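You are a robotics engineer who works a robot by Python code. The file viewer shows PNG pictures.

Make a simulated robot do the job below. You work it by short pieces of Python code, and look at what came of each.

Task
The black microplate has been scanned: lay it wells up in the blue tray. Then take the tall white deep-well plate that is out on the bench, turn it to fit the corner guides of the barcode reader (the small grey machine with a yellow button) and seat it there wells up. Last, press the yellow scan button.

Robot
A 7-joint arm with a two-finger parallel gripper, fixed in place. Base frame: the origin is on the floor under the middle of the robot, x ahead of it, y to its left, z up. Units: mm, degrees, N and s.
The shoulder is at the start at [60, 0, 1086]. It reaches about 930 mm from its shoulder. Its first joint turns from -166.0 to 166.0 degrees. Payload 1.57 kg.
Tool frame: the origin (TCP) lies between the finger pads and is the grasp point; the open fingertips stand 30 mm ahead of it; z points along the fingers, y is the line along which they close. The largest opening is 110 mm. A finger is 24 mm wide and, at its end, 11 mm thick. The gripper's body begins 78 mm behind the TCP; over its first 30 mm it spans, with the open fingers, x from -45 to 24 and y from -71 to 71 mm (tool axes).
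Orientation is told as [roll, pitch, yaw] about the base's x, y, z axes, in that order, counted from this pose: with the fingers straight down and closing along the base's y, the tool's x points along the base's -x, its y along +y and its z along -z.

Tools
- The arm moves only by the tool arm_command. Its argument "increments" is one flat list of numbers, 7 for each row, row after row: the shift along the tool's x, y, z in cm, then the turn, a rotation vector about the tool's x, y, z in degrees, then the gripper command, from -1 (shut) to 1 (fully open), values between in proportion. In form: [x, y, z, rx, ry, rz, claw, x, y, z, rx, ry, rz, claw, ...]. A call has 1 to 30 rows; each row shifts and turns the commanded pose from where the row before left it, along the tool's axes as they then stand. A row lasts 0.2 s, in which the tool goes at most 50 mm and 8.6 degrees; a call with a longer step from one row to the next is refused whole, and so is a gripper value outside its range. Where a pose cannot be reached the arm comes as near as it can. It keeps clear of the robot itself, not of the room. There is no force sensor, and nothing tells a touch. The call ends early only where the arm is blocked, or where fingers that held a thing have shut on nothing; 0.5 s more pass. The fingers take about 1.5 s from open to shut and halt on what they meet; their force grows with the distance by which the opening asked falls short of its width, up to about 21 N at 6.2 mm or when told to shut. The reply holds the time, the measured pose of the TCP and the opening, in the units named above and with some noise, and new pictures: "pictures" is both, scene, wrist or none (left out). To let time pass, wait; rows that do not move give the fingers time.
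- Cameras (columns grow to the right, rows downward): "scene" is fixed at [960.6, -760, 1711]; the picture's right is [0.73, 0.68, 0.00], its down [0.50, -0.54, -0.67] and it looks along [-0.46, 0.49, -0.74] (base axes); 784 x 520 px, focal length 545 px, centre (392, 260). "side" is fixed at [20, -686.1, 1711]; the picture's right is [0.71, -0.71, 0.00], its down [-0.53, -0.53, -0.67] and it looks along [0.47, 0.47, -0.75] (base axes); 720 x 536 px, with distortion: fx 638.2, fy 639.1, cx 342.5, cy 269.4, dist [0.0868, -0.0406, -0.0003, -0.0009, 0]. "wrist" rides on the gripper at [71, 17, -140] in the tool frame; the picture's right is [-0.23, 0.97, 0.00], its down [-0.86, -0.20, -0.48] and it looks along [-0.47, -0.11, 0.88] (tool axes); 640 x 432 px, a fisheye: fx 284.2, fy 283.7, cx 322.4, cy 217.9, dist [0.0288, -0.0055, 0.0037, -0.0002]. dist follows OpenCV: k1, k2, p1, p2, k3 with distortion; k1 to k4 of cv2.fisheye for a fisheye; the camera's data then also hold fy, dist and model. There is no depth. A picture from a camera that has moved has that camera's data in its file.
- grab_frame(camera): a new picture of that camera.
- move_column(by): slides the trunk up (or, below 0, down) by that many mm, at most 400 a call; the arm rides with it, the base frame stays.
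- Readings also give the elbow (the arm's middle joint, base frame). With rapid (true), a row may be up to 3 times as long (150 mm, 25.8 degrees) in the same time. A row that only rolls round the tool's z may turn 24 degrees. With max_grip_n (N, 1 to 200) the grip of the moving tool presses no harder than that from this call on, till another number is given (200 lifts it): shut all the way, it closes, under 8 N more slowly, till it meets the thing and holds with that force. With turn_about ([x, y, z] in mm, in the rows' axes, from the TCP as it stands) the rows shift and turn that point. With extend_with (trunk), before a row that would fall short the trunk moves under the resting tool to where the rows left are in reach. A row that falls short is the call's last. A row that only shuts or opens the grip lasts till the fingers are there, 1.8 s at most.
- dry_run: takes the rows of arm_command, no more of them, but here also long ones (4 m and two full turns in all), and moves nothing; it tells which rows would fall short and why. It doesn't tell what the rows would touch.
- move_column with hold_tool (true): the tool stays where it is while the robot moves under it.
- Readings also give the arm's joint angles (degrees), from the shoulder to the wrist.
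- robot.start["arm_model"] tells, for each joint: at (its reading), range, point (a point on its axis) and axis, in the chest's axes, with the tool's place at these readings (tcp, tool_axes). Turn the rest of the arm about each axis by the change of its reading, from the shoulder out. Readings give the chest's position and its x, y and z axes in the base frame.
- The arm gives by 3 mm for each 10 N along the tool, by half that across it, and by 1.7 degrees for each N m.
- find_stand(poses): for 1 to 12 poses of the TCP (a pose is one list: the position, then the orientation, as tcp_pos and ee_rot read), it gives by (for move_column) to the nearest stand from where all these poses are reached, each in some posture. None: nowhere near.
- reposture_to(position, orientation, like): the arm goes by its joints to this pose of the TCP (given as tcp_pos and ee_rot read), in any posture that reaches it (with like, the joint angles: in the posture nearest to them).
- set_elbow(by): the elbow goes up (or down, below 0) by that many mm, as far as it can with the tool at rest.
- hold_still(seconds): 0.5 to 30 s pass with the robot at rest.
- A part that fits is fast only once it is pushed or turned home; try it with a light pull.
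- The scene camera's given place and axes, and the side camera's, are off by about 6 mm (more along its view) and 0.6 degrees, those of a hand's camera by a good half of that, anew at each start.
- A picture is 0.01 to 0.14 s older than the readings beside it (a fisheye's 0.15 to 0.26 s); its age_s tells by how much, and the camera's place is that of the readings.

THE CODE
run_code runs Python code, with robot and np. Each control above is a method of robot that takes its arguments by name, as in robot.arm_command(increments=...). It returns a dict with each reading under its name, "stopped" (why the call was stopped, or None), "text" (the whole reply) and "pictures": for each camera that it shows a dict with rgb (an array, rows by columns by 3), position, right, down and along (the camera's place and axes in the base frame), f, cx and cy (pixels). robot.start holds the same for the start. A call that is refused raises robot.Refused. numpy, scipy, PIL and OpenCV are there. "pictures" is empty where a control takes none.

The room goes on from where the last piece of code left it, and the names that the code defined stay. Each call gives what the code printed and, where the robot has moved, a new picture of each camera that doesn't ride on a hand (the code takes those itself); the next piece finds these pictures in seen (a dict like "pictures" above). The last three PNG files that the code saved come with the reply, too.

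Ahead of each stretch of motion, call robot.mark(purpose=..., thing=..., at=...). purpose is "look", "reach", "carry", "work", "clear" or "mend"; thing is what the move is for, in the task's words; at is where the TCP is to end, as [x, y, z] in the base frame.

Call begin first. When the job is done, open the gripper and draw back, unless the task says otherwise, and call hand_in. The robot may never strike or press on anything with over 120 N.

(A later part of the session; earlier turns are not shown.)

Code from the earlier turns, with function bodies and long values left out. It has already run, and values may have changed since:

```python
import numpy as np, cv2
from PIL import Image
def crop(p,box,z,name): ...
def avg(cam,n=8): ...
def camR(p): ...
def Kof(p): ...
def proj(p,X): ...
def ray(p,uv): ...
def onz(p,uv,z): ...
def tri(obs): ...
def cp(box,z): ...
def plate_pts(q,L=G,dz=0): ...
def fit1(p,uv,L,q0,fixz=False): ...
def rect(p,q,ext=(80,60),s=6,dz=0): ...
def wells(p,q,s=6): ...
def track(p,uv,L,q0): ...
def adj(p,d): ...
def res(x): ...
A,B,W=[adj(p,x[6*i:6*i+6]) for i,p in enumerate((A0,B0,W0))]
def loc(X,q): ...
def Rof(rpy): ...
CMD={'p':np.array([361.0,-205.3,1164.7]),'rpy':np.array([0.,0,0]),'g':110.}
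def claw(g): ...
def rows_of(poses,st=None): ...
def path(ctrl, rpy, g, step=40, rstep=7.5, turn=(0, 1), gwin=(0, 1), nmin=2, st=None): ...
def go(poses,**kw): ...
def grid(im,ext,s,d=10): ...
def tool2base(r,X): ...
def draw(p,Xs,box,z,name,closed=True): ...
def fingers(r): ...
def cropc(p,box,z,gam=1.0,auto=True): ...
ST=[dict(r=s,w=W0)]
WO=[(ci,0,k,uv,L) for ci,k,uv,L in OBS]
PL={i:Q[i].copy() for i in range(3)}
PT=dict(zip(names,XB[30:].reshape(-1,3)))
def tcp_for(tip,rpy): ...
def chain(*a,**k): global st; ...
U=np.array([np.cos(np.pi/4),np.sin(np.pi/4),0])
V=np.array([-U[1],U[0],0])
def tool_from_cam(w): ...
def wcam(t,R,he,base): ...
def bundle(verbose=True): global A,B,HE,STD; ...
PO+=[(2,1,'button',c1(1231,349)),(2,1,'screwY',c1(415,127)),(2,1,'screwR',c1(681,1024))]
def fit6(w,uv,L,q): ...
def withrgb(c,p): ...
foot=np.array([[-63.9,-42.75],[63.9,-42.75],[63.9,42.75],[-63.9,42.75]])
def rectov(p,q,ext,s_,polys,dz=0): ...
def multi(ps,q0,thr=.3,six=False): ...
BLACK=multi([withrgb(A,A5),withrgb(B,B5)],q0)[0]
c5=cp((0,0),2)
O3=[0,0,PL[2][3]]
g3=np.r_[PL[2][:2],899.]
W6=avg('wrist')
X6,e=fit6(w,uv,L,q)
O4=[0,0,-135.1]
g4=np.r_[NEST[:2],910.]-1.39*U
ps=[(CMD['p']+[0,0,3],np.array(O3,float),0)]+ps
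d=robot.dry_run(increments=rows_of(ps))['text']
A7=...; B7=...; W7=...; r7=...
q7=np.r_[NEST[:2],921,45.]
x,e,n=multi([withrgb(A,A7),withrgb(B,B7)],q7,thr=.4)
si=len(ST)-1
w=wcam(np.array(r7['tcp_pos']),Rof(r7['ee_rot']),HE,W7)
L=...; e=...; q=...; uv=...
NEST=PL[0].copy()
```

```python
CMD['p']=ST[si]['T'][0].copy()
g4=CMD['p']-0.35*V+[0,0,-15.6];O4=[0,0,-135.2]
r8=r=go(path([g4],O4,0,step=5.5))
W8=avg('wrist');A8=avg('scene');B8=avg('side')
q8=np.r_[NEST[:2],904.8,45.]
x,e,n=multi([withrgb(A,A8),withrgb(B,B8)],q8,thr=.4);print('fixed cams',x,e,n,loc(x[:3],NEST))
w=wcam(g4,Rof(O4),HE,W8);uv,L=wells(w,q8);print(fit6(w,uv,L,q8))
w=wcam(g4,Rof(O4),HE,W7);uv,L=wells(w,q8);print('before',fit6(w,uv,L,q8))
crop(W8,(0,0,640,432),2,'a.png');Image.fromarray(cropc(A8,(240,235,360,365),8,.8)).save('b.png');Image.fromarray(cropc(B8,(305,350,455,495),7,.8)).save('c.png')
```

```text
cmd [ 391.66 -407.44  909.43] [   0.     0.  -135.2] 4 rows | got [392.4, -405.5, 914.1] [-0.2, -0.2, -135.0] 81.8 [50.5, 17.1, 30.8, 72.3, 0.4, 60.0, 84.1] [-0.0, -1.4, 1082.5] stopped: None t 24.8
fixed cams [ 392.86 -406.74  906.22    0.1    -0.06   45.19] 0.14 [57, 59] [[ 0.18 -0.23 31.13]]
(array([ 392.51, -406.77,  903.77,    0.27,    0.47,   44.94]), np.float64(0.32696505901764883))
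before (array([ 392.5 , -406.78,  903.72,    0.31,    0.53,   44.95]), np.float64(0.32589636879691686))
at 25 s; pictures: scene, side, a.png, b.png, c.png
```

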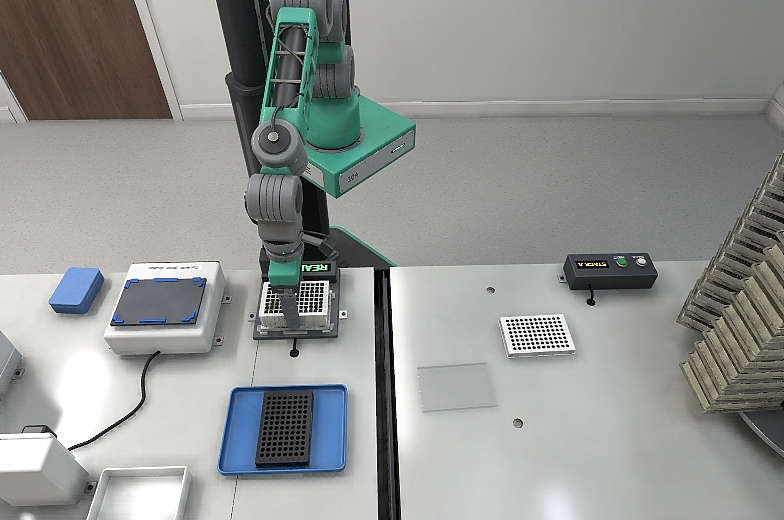

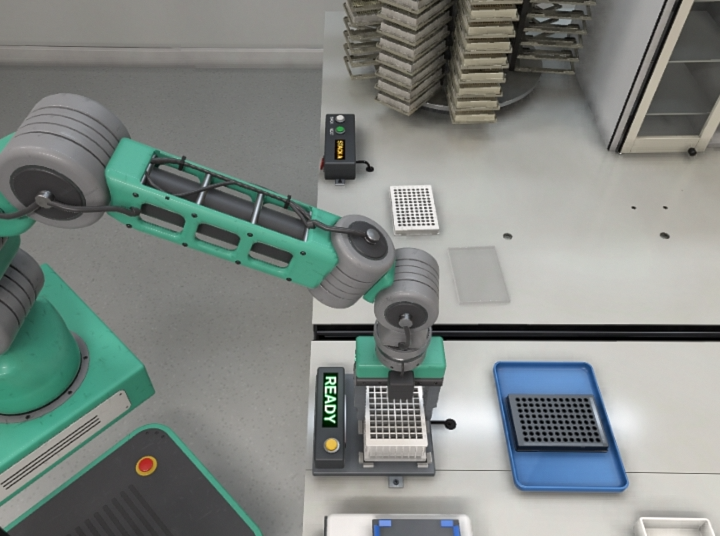

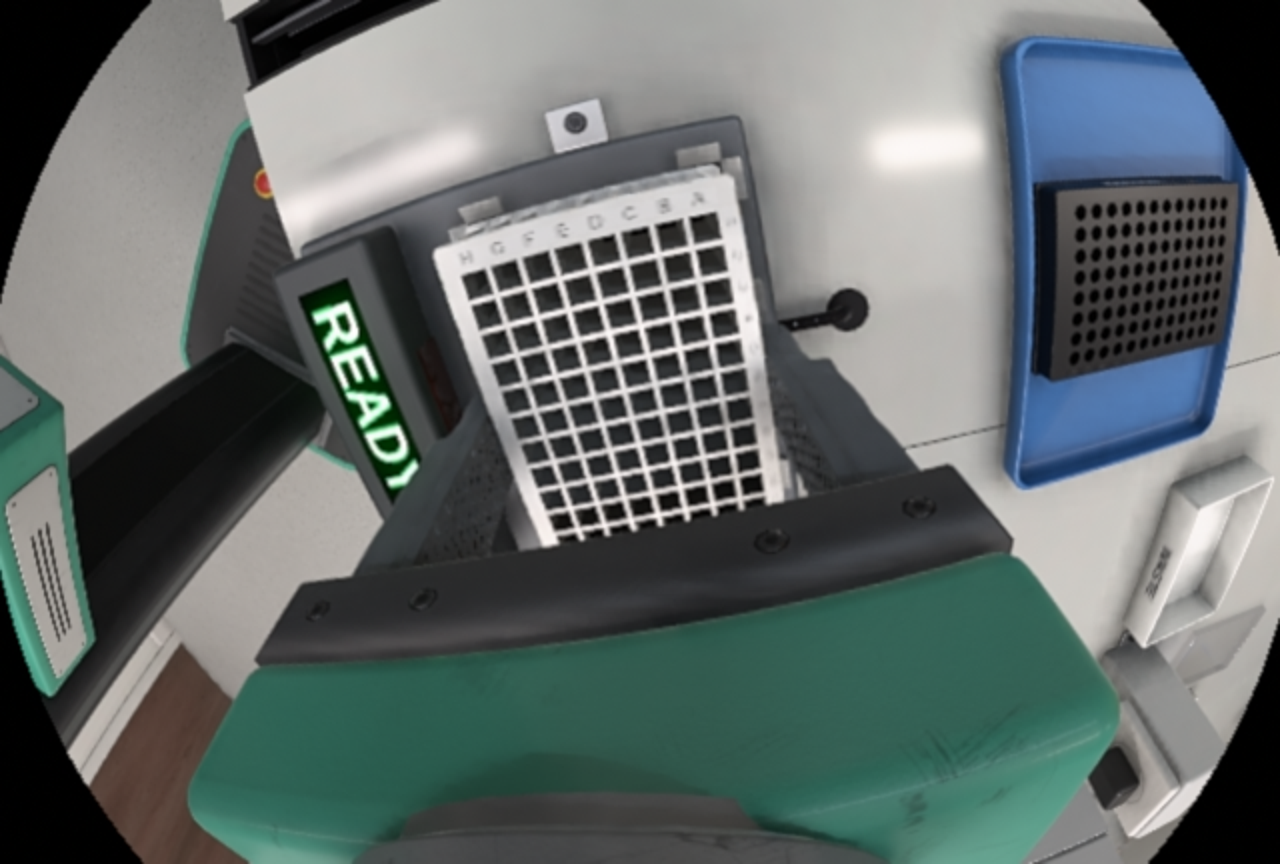

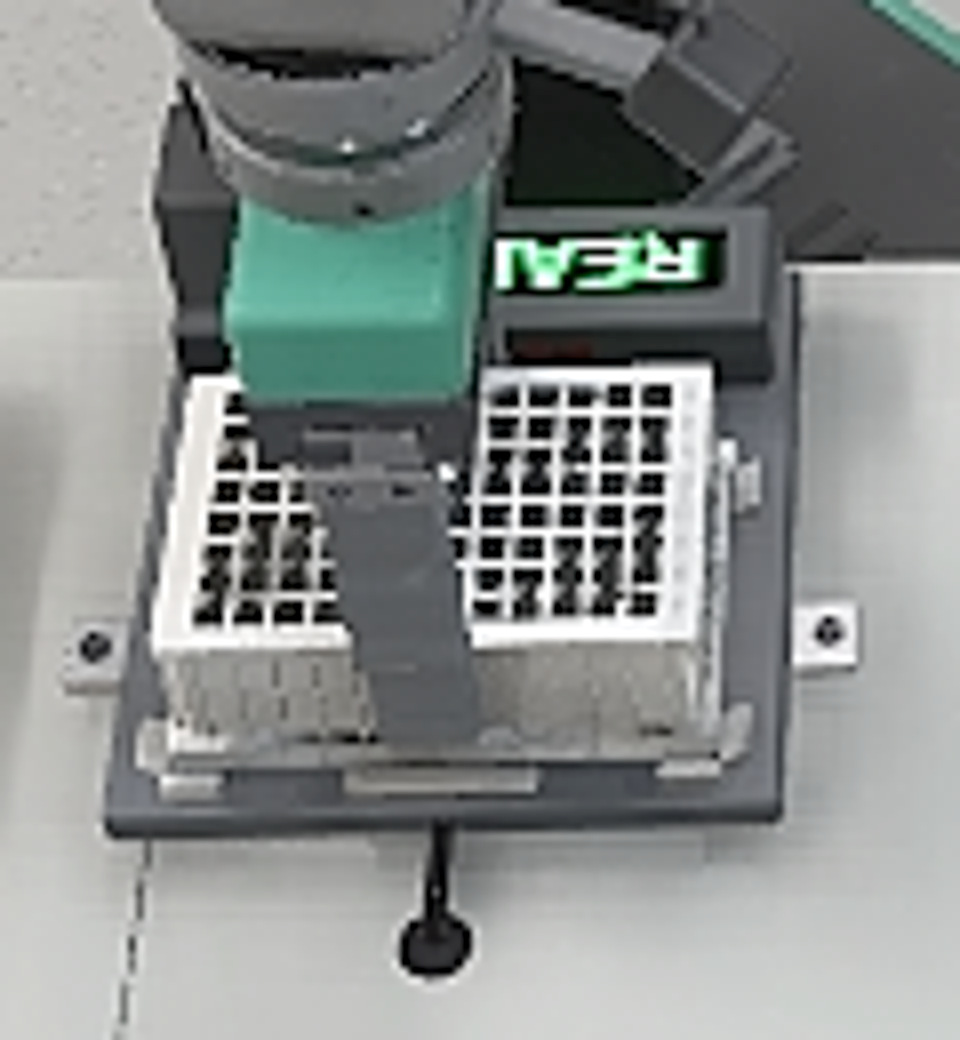

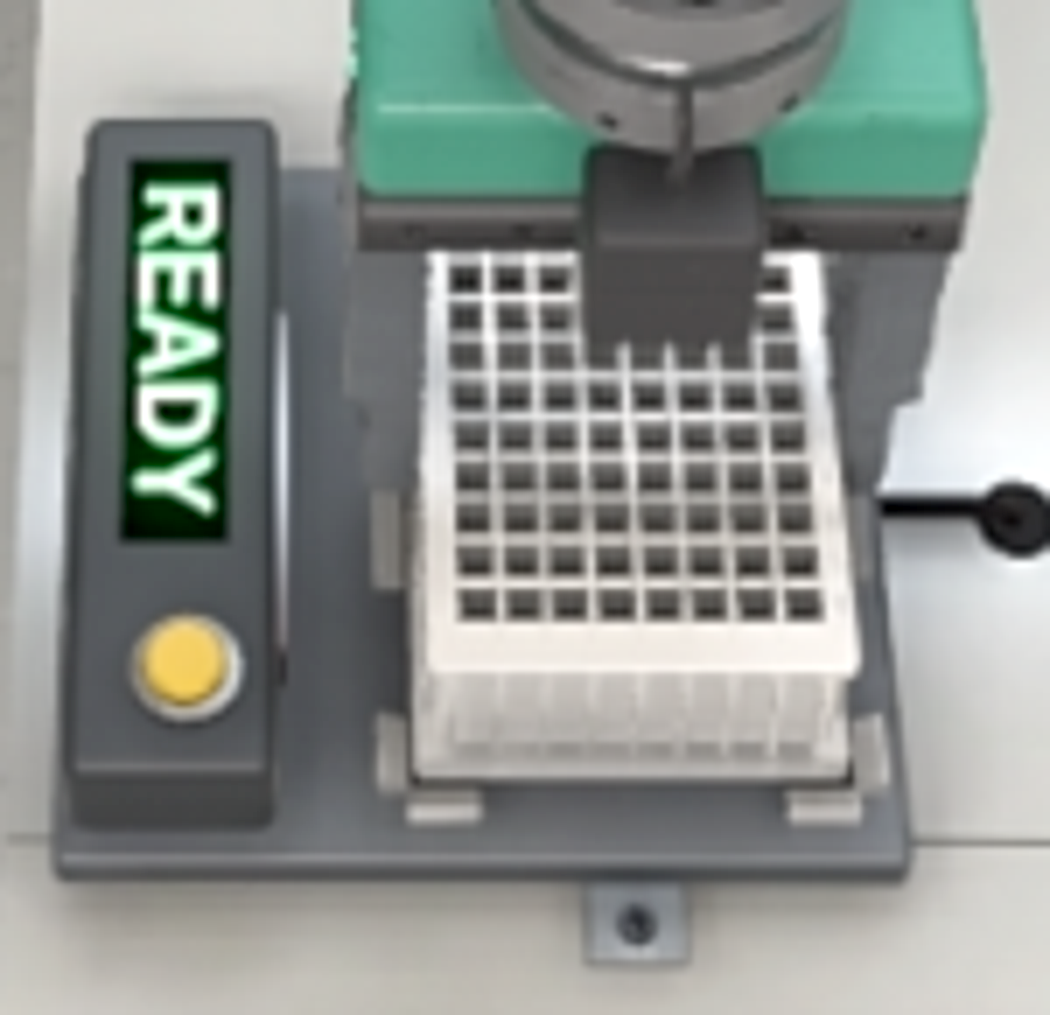

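```python
g4b=g4+[0,0,-3]
r9=r=go([(g4+[0,0,-2],O4,0),(g4b,O4,0)])
W9=avg('wrist');A9=avg('scene');B9=avg('side')
x,e,n=multi([withrgb(A,A9),withrgb(B,B9)],q8,thr=.4);print('fixed cams',x,e,n,loc(x[:3],NEST));X9=x
w=wcam(g4,Rof(O4),HE,W9);uv,L=wells(w,q8);print(fit6(w,uv,L,q8))
Image.fromarray(cropc(A9,(240,235,360,365),8,.8)).save('b.png');Image.fromarray(cropc(B9,(305,350,455,495),7,.8)).save('c.png')
```

```text
cmd [ 391.66 -407.44  906.43] [   0.     0.  -135.2] 2 rows | got [393.3, -406.5, 911.2] [-0.1, 0.1, -135.3] 81.8 [50.7, 17.2, 30.9, 72.3, 0.0, 59.7, 84.6] [-0.1, -1.3, 1082.6] stopped: None t 25.4
fixed cams [ 392.66 -407.05  904.61    0.15   -0.28   44.85] 0.14 [59, 62] [[-0.18 -0.3  29.52]]
(array([ 392.5 , -406.78,  903.76,    0.31,    0.44,   44.93]), np.float64(0.3269038201216441))
at 25 s; pictures: scene, side, b.png, c.png
```

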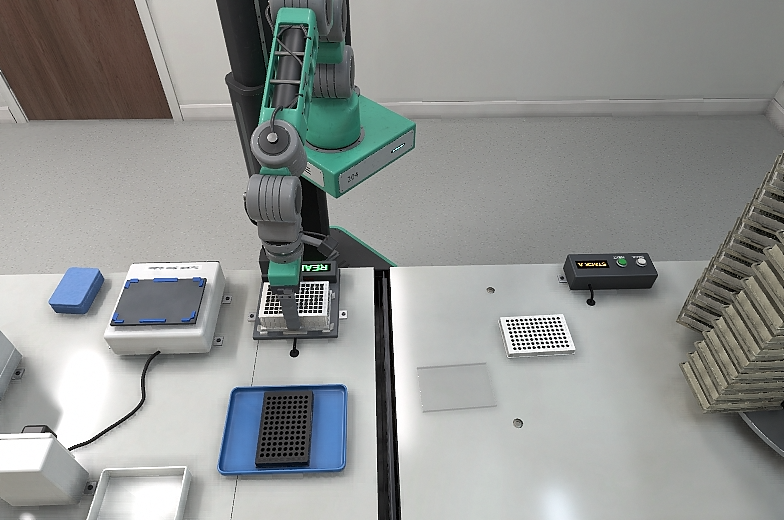

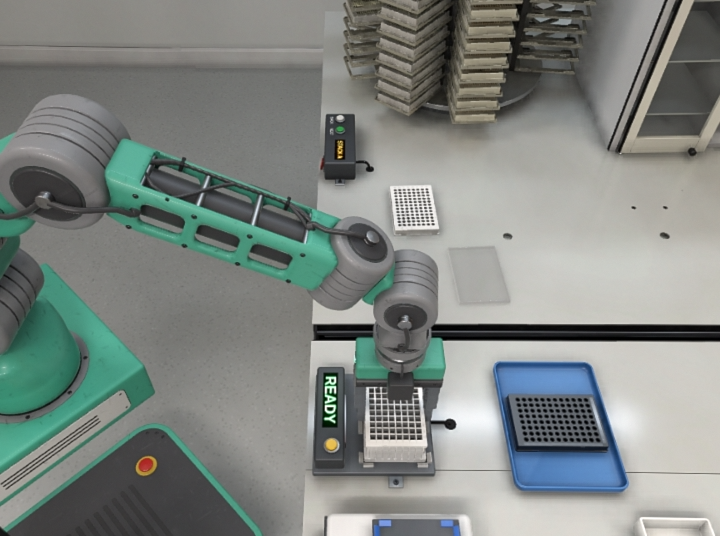

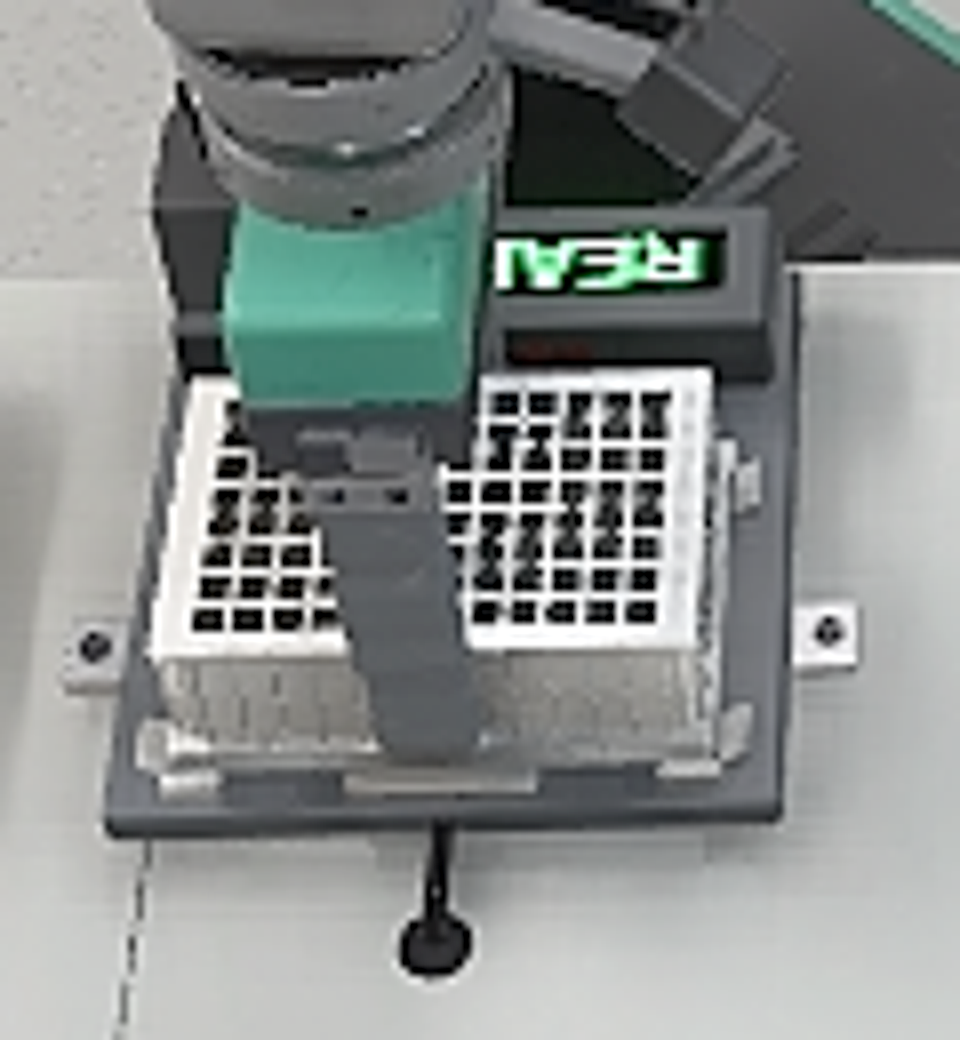

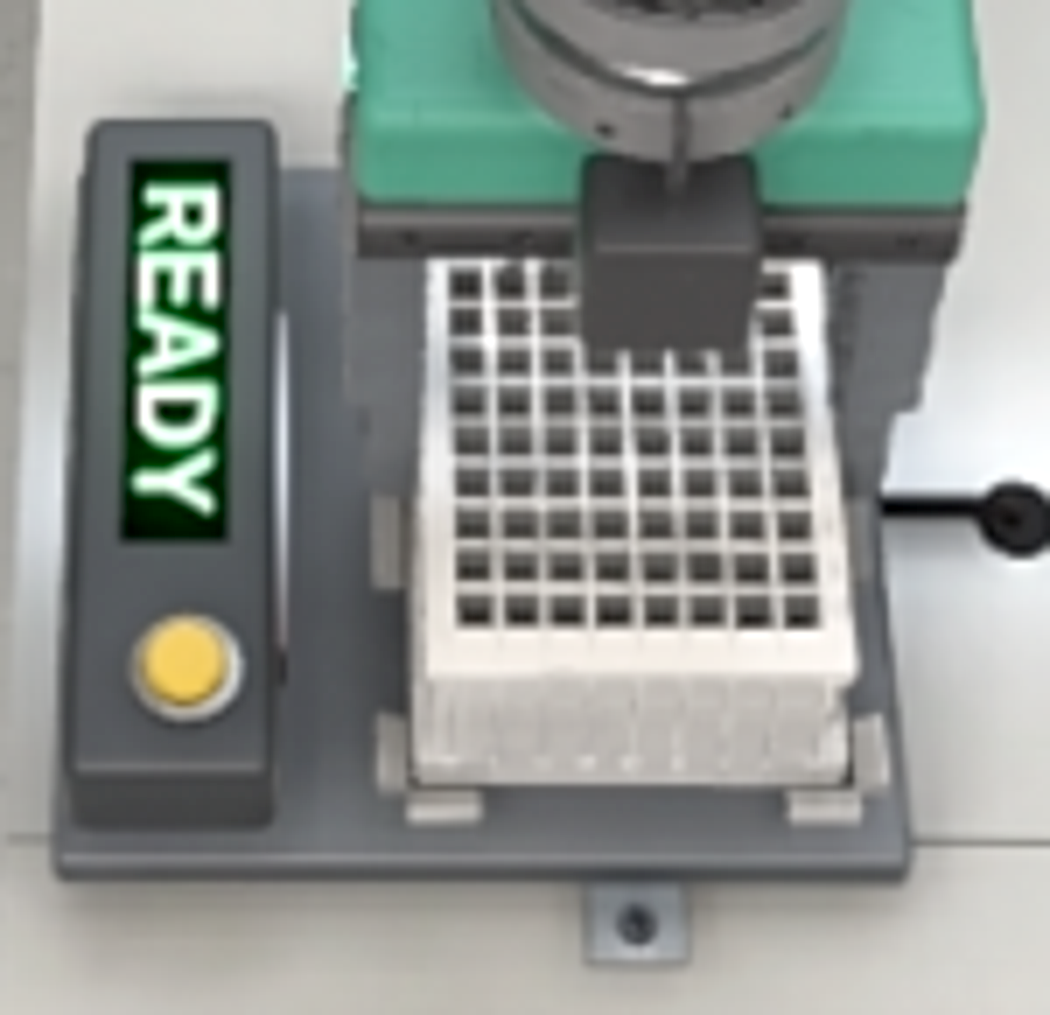

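```python
CMD['p']=np.array([391.9,-407.6,910.3]);O4=np.array(O4,float)
gb=PT['button']+[0,0,30]
st=dict(p=CMD['p'].copy(),rpy=O4,g=96)
p1=[(CMD['p'].copy(),O4,96)]
p2=chain([CMD['p']+[0,0,44]],O4,96,step=22)
p3=chain([gb+[0,0,36],gb+[0,0,14]],O4,0,step=22)
d=robot.dry_run(increments=rows_of(p1+p2+p3+[(gb+[0,0,-8],O4,0)]))['text'];print(d,len(p2),len(p3))
if d.startswith('every'):
    robot.mark(purpose='clear',thing='tall white deep-well plate',at=[float(v) for v in p2[-1][0]])
    r=go(p1+p2)
    if r['stopped'] is None and r['finger_gap']>92 and r['tcp_pos'][2]>946:
        robot.mark(purpose='reach',thing='yellow scan button',at=[float(v) for v in gb])
        r10=r=go(p3)
        W10=avg('wrist');A10=avg('scene');B10=avg('side')
        x,e,n=multi([withrgb(A,A10),withrgb(B,B10)],q8,thr=.4);print('fixed cams',x,e,n,loc(x[:3],NEST))
        crop(W10,(0,0,640,432),2,'a.png');Image.fromarray(cropc(A10,(240,225,360,355),8,.8)).save('b.png');Image.fromarray(cropc(B10,(305,350,455,495),7,.8)).save('c.png')
```

```text
every row is in reach 4 7
cmd [ 391.9 -407.6  954.3] [   0.     0.  -135.2] 5 rows | got [391.8, -406.2, 953.5] [0.0, 0.1, -135.3] 95.6 [50.7, 14.9, 28.6, 71.8, 0.1, 64.6, 84.6] [-0.0, -1.3, 1082.5] stopped: None t 27.3
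cmd [ 291.65 -383.88  940.18] [   0.     0.  -135.2] 7 rows | got [291.9, -381.5, 937.6] [0.3, 0.3, -135.4] 0.0 [59.1, -0.7, 34.0, 89.5, -0.6, 57.0, 76.7] [-0.0, -1.3, 1082.5] stopped: None t 29.0
fixed cams [ 392.65 -406.42  904.5     0.21   -0.31   44.74] 0.14 [95, 83] [[ 0.26  0.15 29.41]]
at 29 s; pictures: scene, side, a.png, b.png, c.png
```

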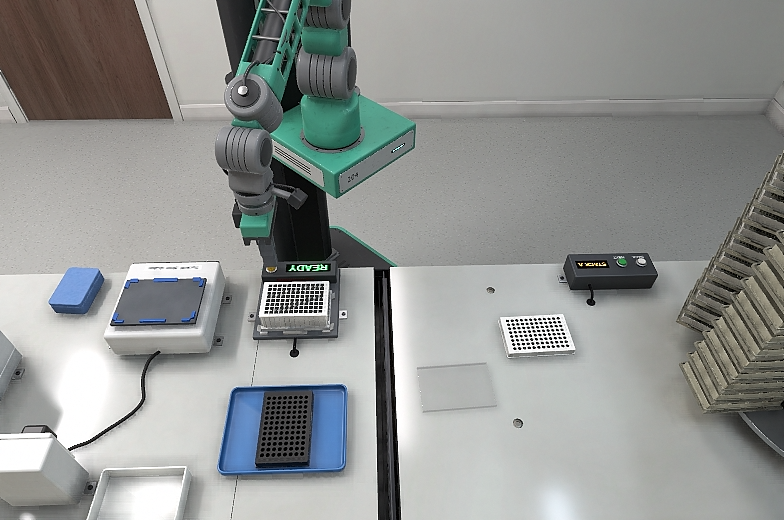

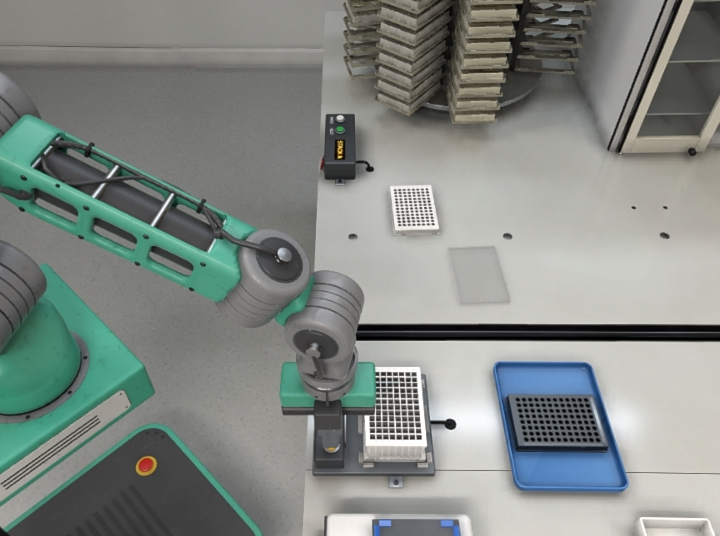

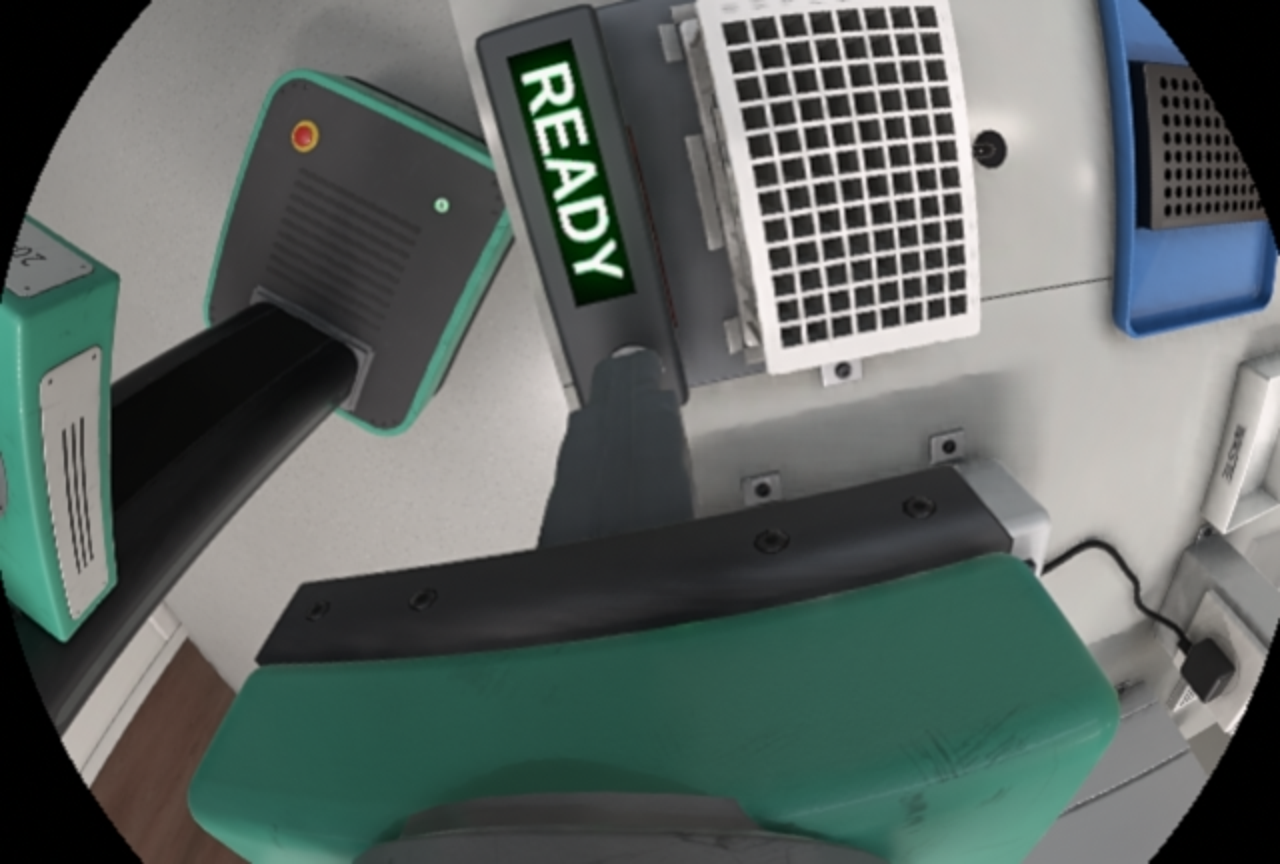

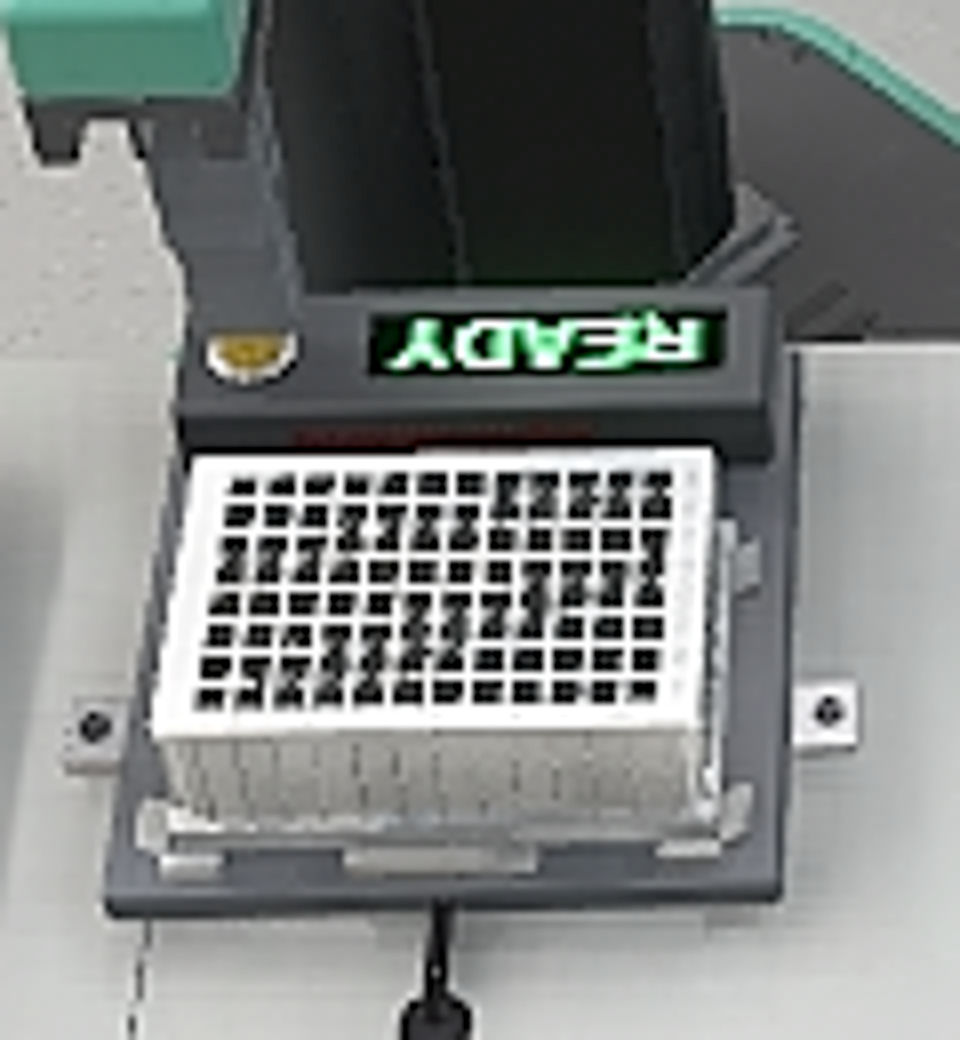

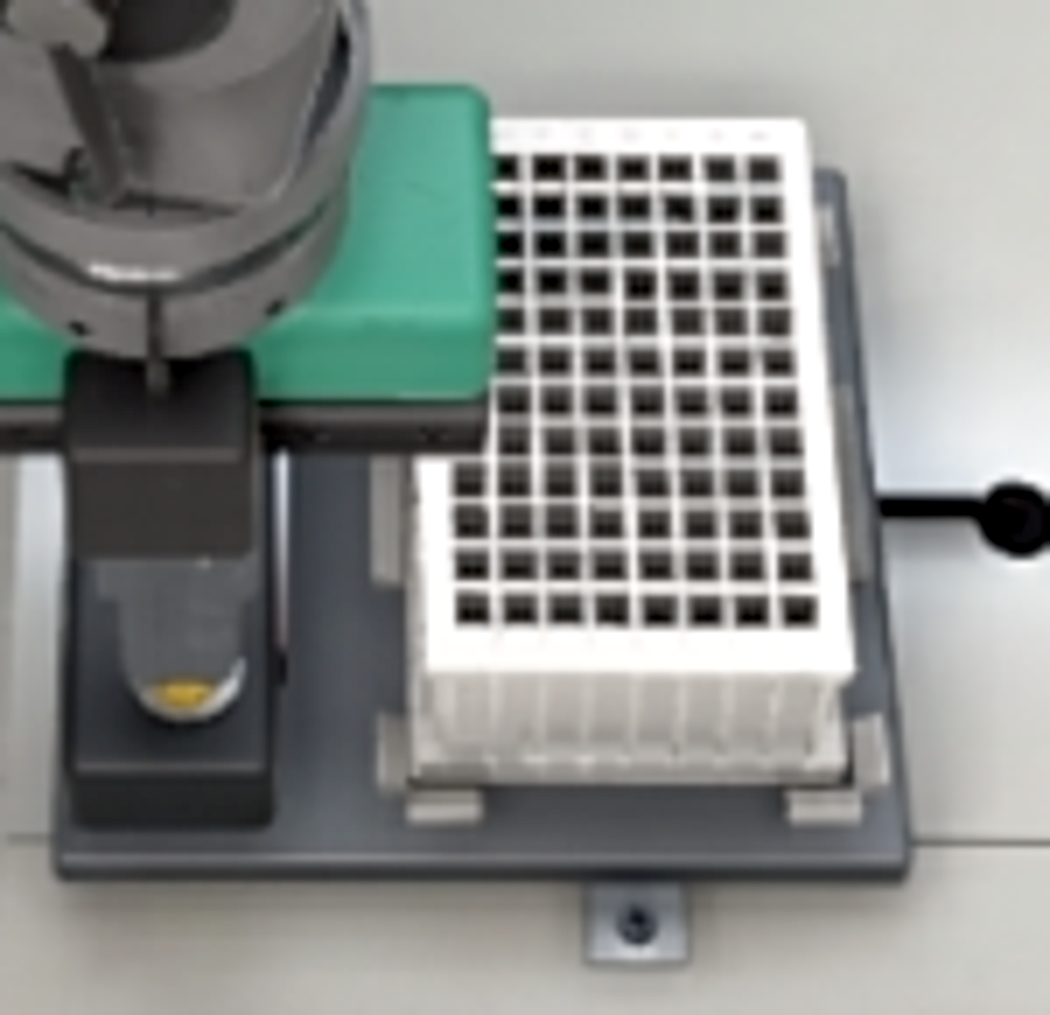

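```python
X10=x.copy()
w=wcam(np.array(r10['tcp_pos']),Rof(r10['ee_rot']),HE,W10);qq=np.r_[X10[:3],X10[5]]
uv,L=wells(w,qq);uv,L,q=track(w,uv,L,qq)
true=np.array(r10['tcp_pos'])+X10[:3]-q[:3];print('TCP by wrist camera',true,'to button',gb-true)
if np.linalg.norm(true-r10['tcp_pos'])<4:
    CMD['p']=true;gp=gb+[0,0,-7.5]
    robot.mark(purpose='work',thing='yellow scan button',at=[float(v) for v in gp])
    r11=r=go(path([gp],O4,0,step=6))
    W11=avg('wrist',4);A11=avg('scene',4);B11=avg('side',4)
    w=wcam(np.array(r['tcp_pos']),Rof(r['ee_rot']),HE,W11);uv,L=wells(w,qq);uv,L,q=track(w,uv,L,qq)
    true=np.array(r['tcp_pos'])+X10[:3]-q[:3];print('TCP',true,'past button top',true-gb)
    crop(W11,(0,0,640,432),2,'a.png');Image.fromarray(cropc(A11,(240,225,360,355),8,.8)).save('b.png')
```

```text
[ 391.76 -404.78  903.56   44.78] 0.33 96
TCP by wrist camera [ 292.79 -383.14  938.54] to button [ -1.14  -0.74 -12.35]
cmd [ 291.65 -383.88  918.68] [   0.     0.  -135.2] 5 rows | got [291.5, -383.4, 924.5] [0.6, 0.3, -135.3] 0.0 [59.3, 0.2, 34.7, 89.5, -0.7, 55.1, 76.6] [-0.0, 1.6, 1083.2] stopped: None t 30.2
[ 392.69 -405.16  903.98   44.88] 0.38 90
TCP [ 291.46 -384.67  925.02] past button top [-0.19 -0.78 -1.16]
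at 30 s; pictures: scene, side, a.png, b.png
```

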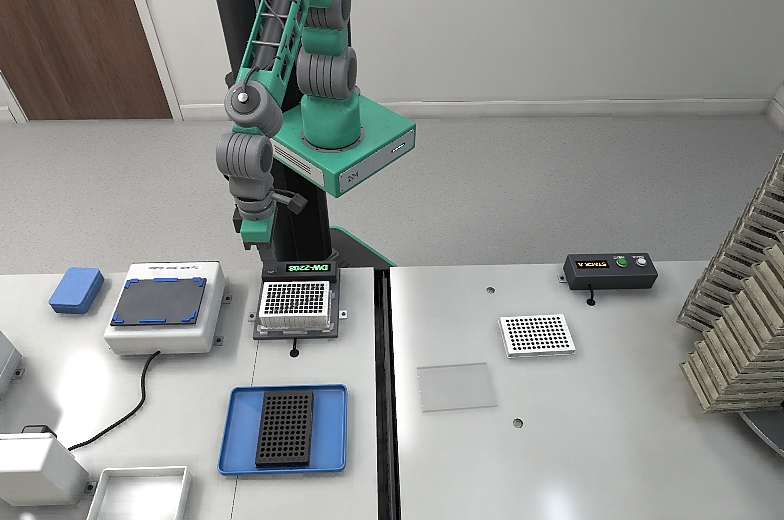

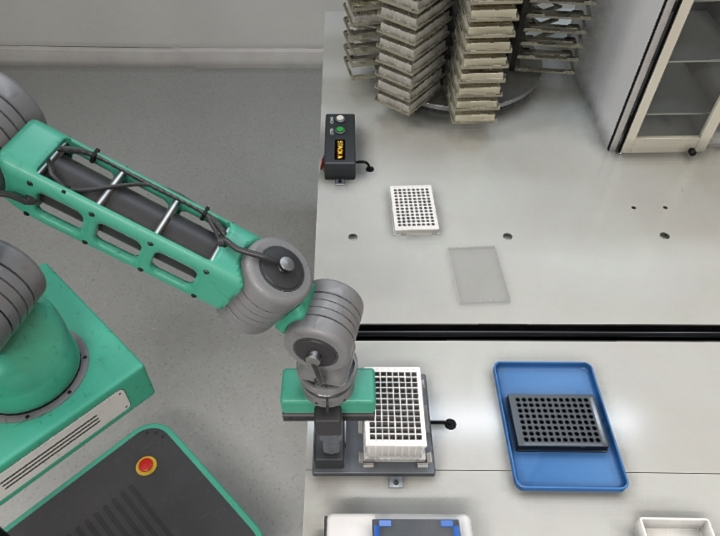

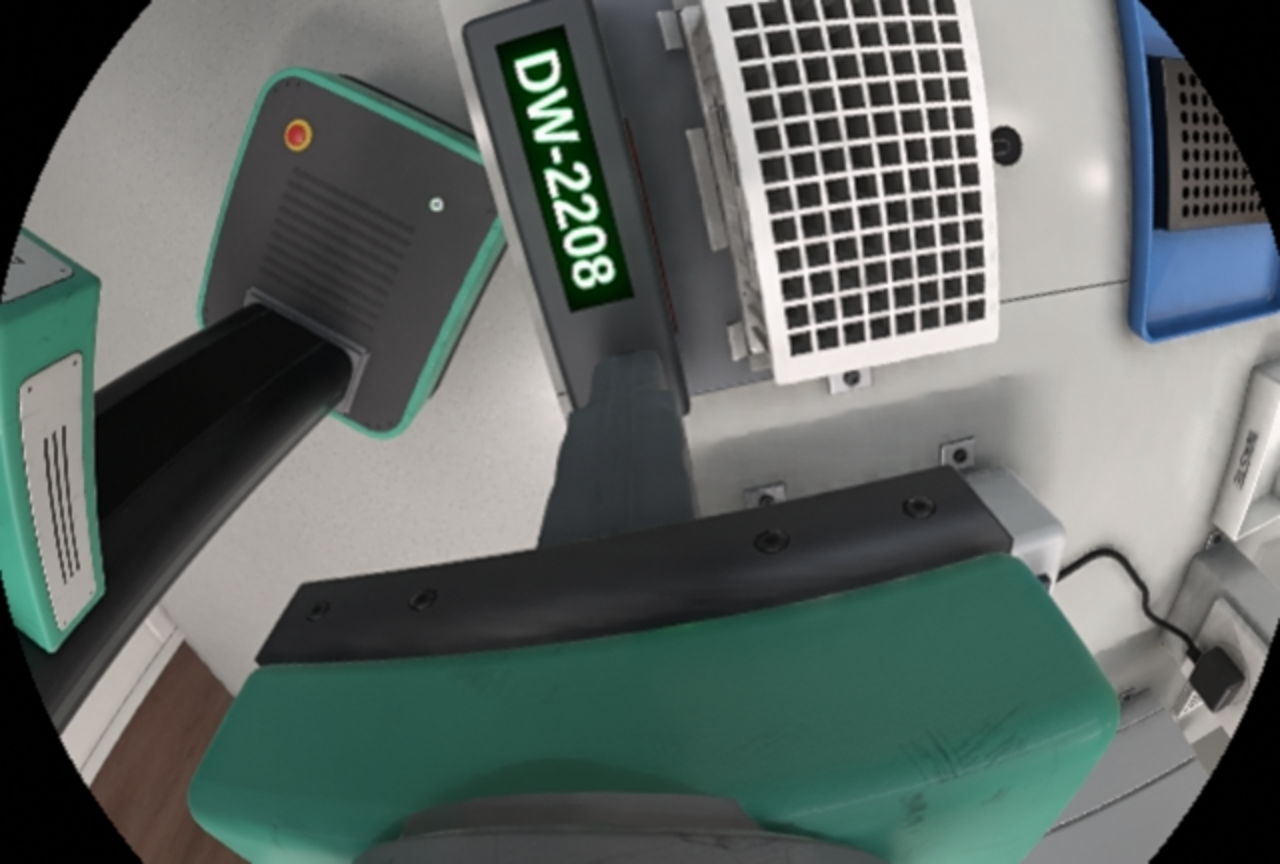

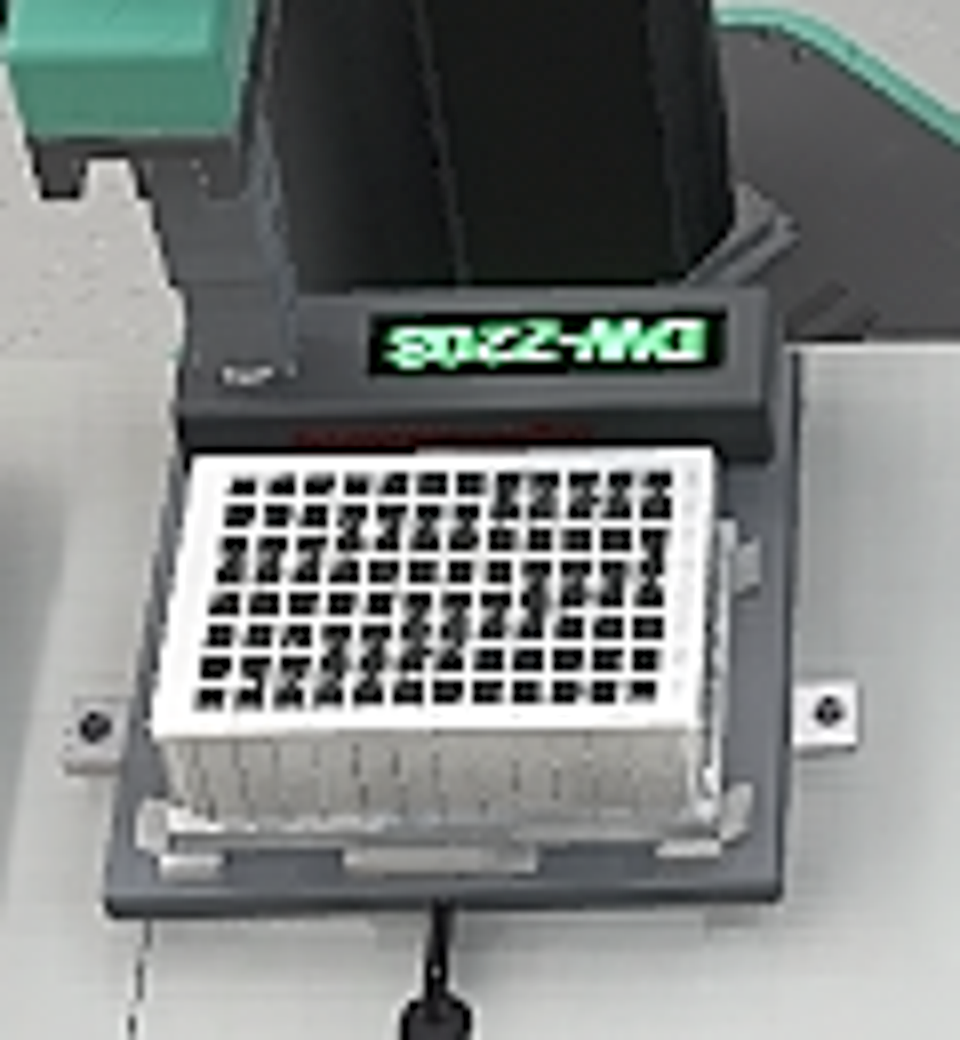

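```python
ge=gb+[0,0,140]
ps=path([ge],O4,110,step=30,gwin=(.22,1))
d=robot.dry_run(increments=rows_of(ps))['text'];print(d)
if d.startswith('every'):
    robot.mark(purpose='clear',thing='yellow scan button',at=[float(v) for v in ge])
    r=go(ps)
    W12=avg('wrist',4);A12=avg('scene');B12=avg('side')
    cams=[withrgb(A,A12),withrgb(B,B12)]
    x,e,n=multi(cams,q8,thr=.4);print('tall',x,e,n,loc(x[:3],NEST))
    print('black',multi(cams,PL[5]));print('flat white',multi(cams,PL[1]),'was',PL[1])
    crop(W12,(0,0,640,432),2,'a.png')
```

```text
every row is in reach
cmd [ 291.65 -383.88 1066.18] [   0.     0.  -135.2] 7 rows | got [290.8, -382.6, 1065.7] [0.2, -0.2, -135.4] 109.9 [59.0, -4.4, 25.5, 84.3, 0.2, 74.4, 76.2] [1.0, -0.7, 1083.7] stopped: None t 32.0
tall [ 392.61 -406.41  904.44    0.14   -0.17   44.8 ] 0.15 [95, 80] [[ 0.24  0.18 29.35]]
black (array([ 558.65, -573.03,  867.06,    0.1 ,   -0.04,  -44.72]), np.float64(0.06), [96, 96])
flat white (array([ 757.94, -129.63,  863.29,    0.12,   -0.02,   47.12]), np.float64(0.08), [96, 96]) was [ 757.93 -129.64  863.31   47.12]
at 32 s; pictures: scene, side, a.png
```

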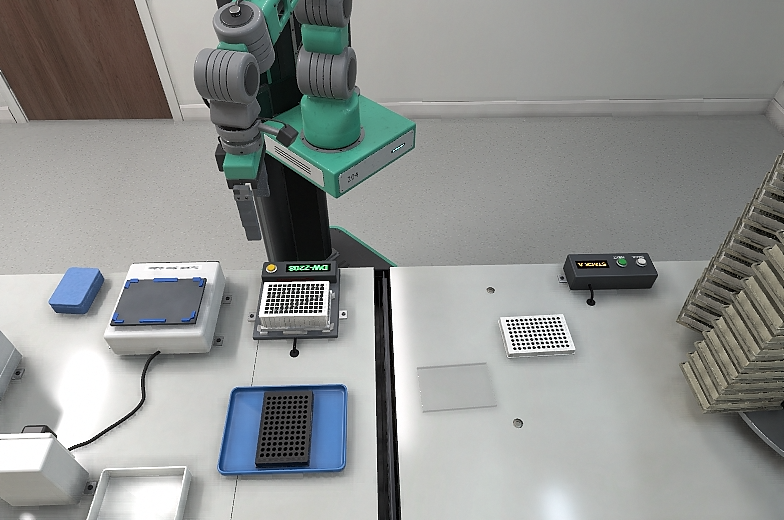

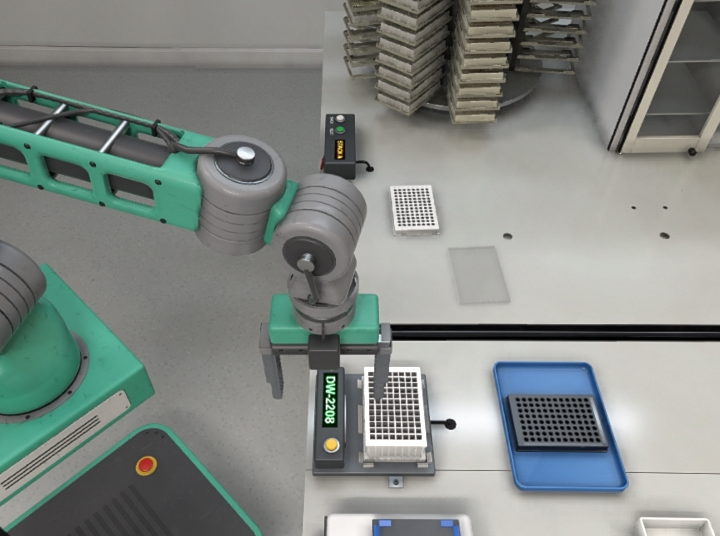

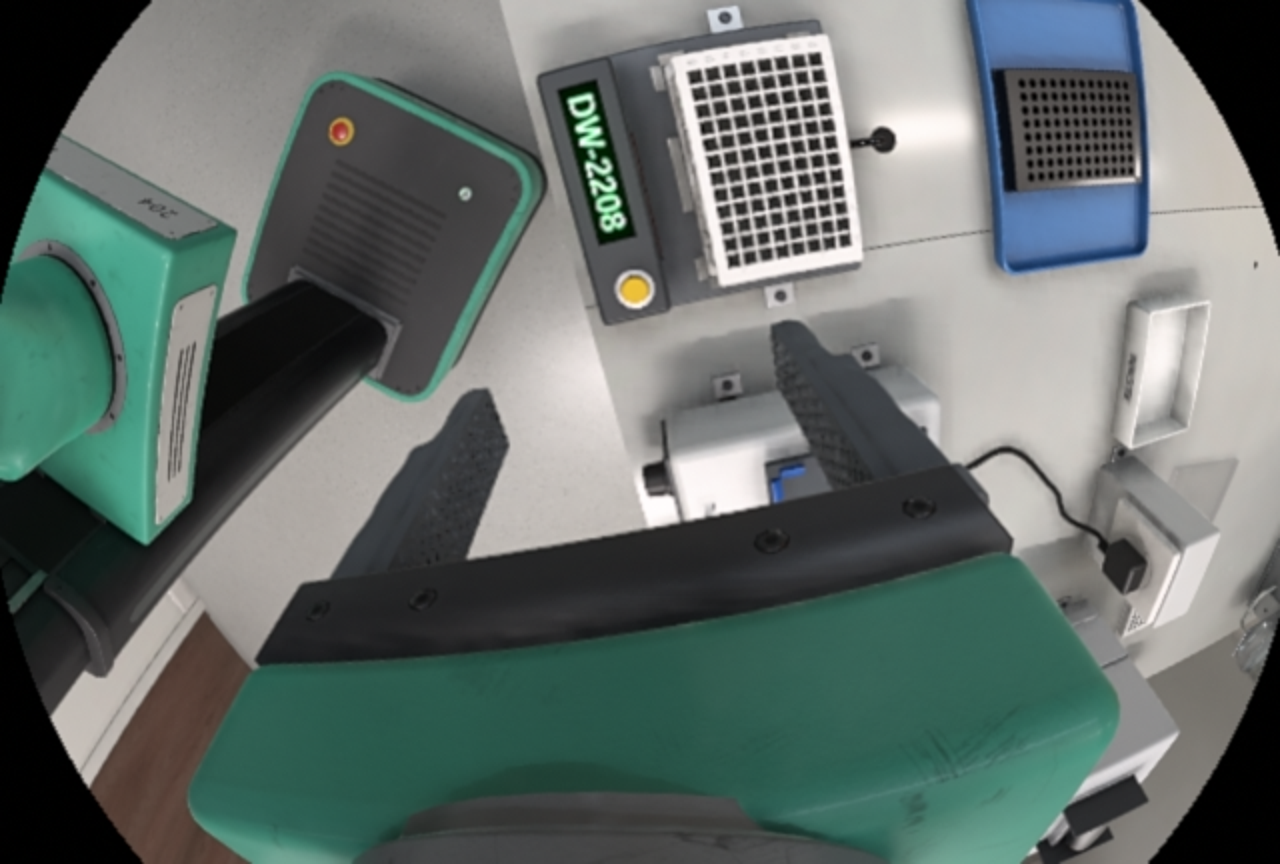

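Request:
hand_in()

```text
Handed in.
```

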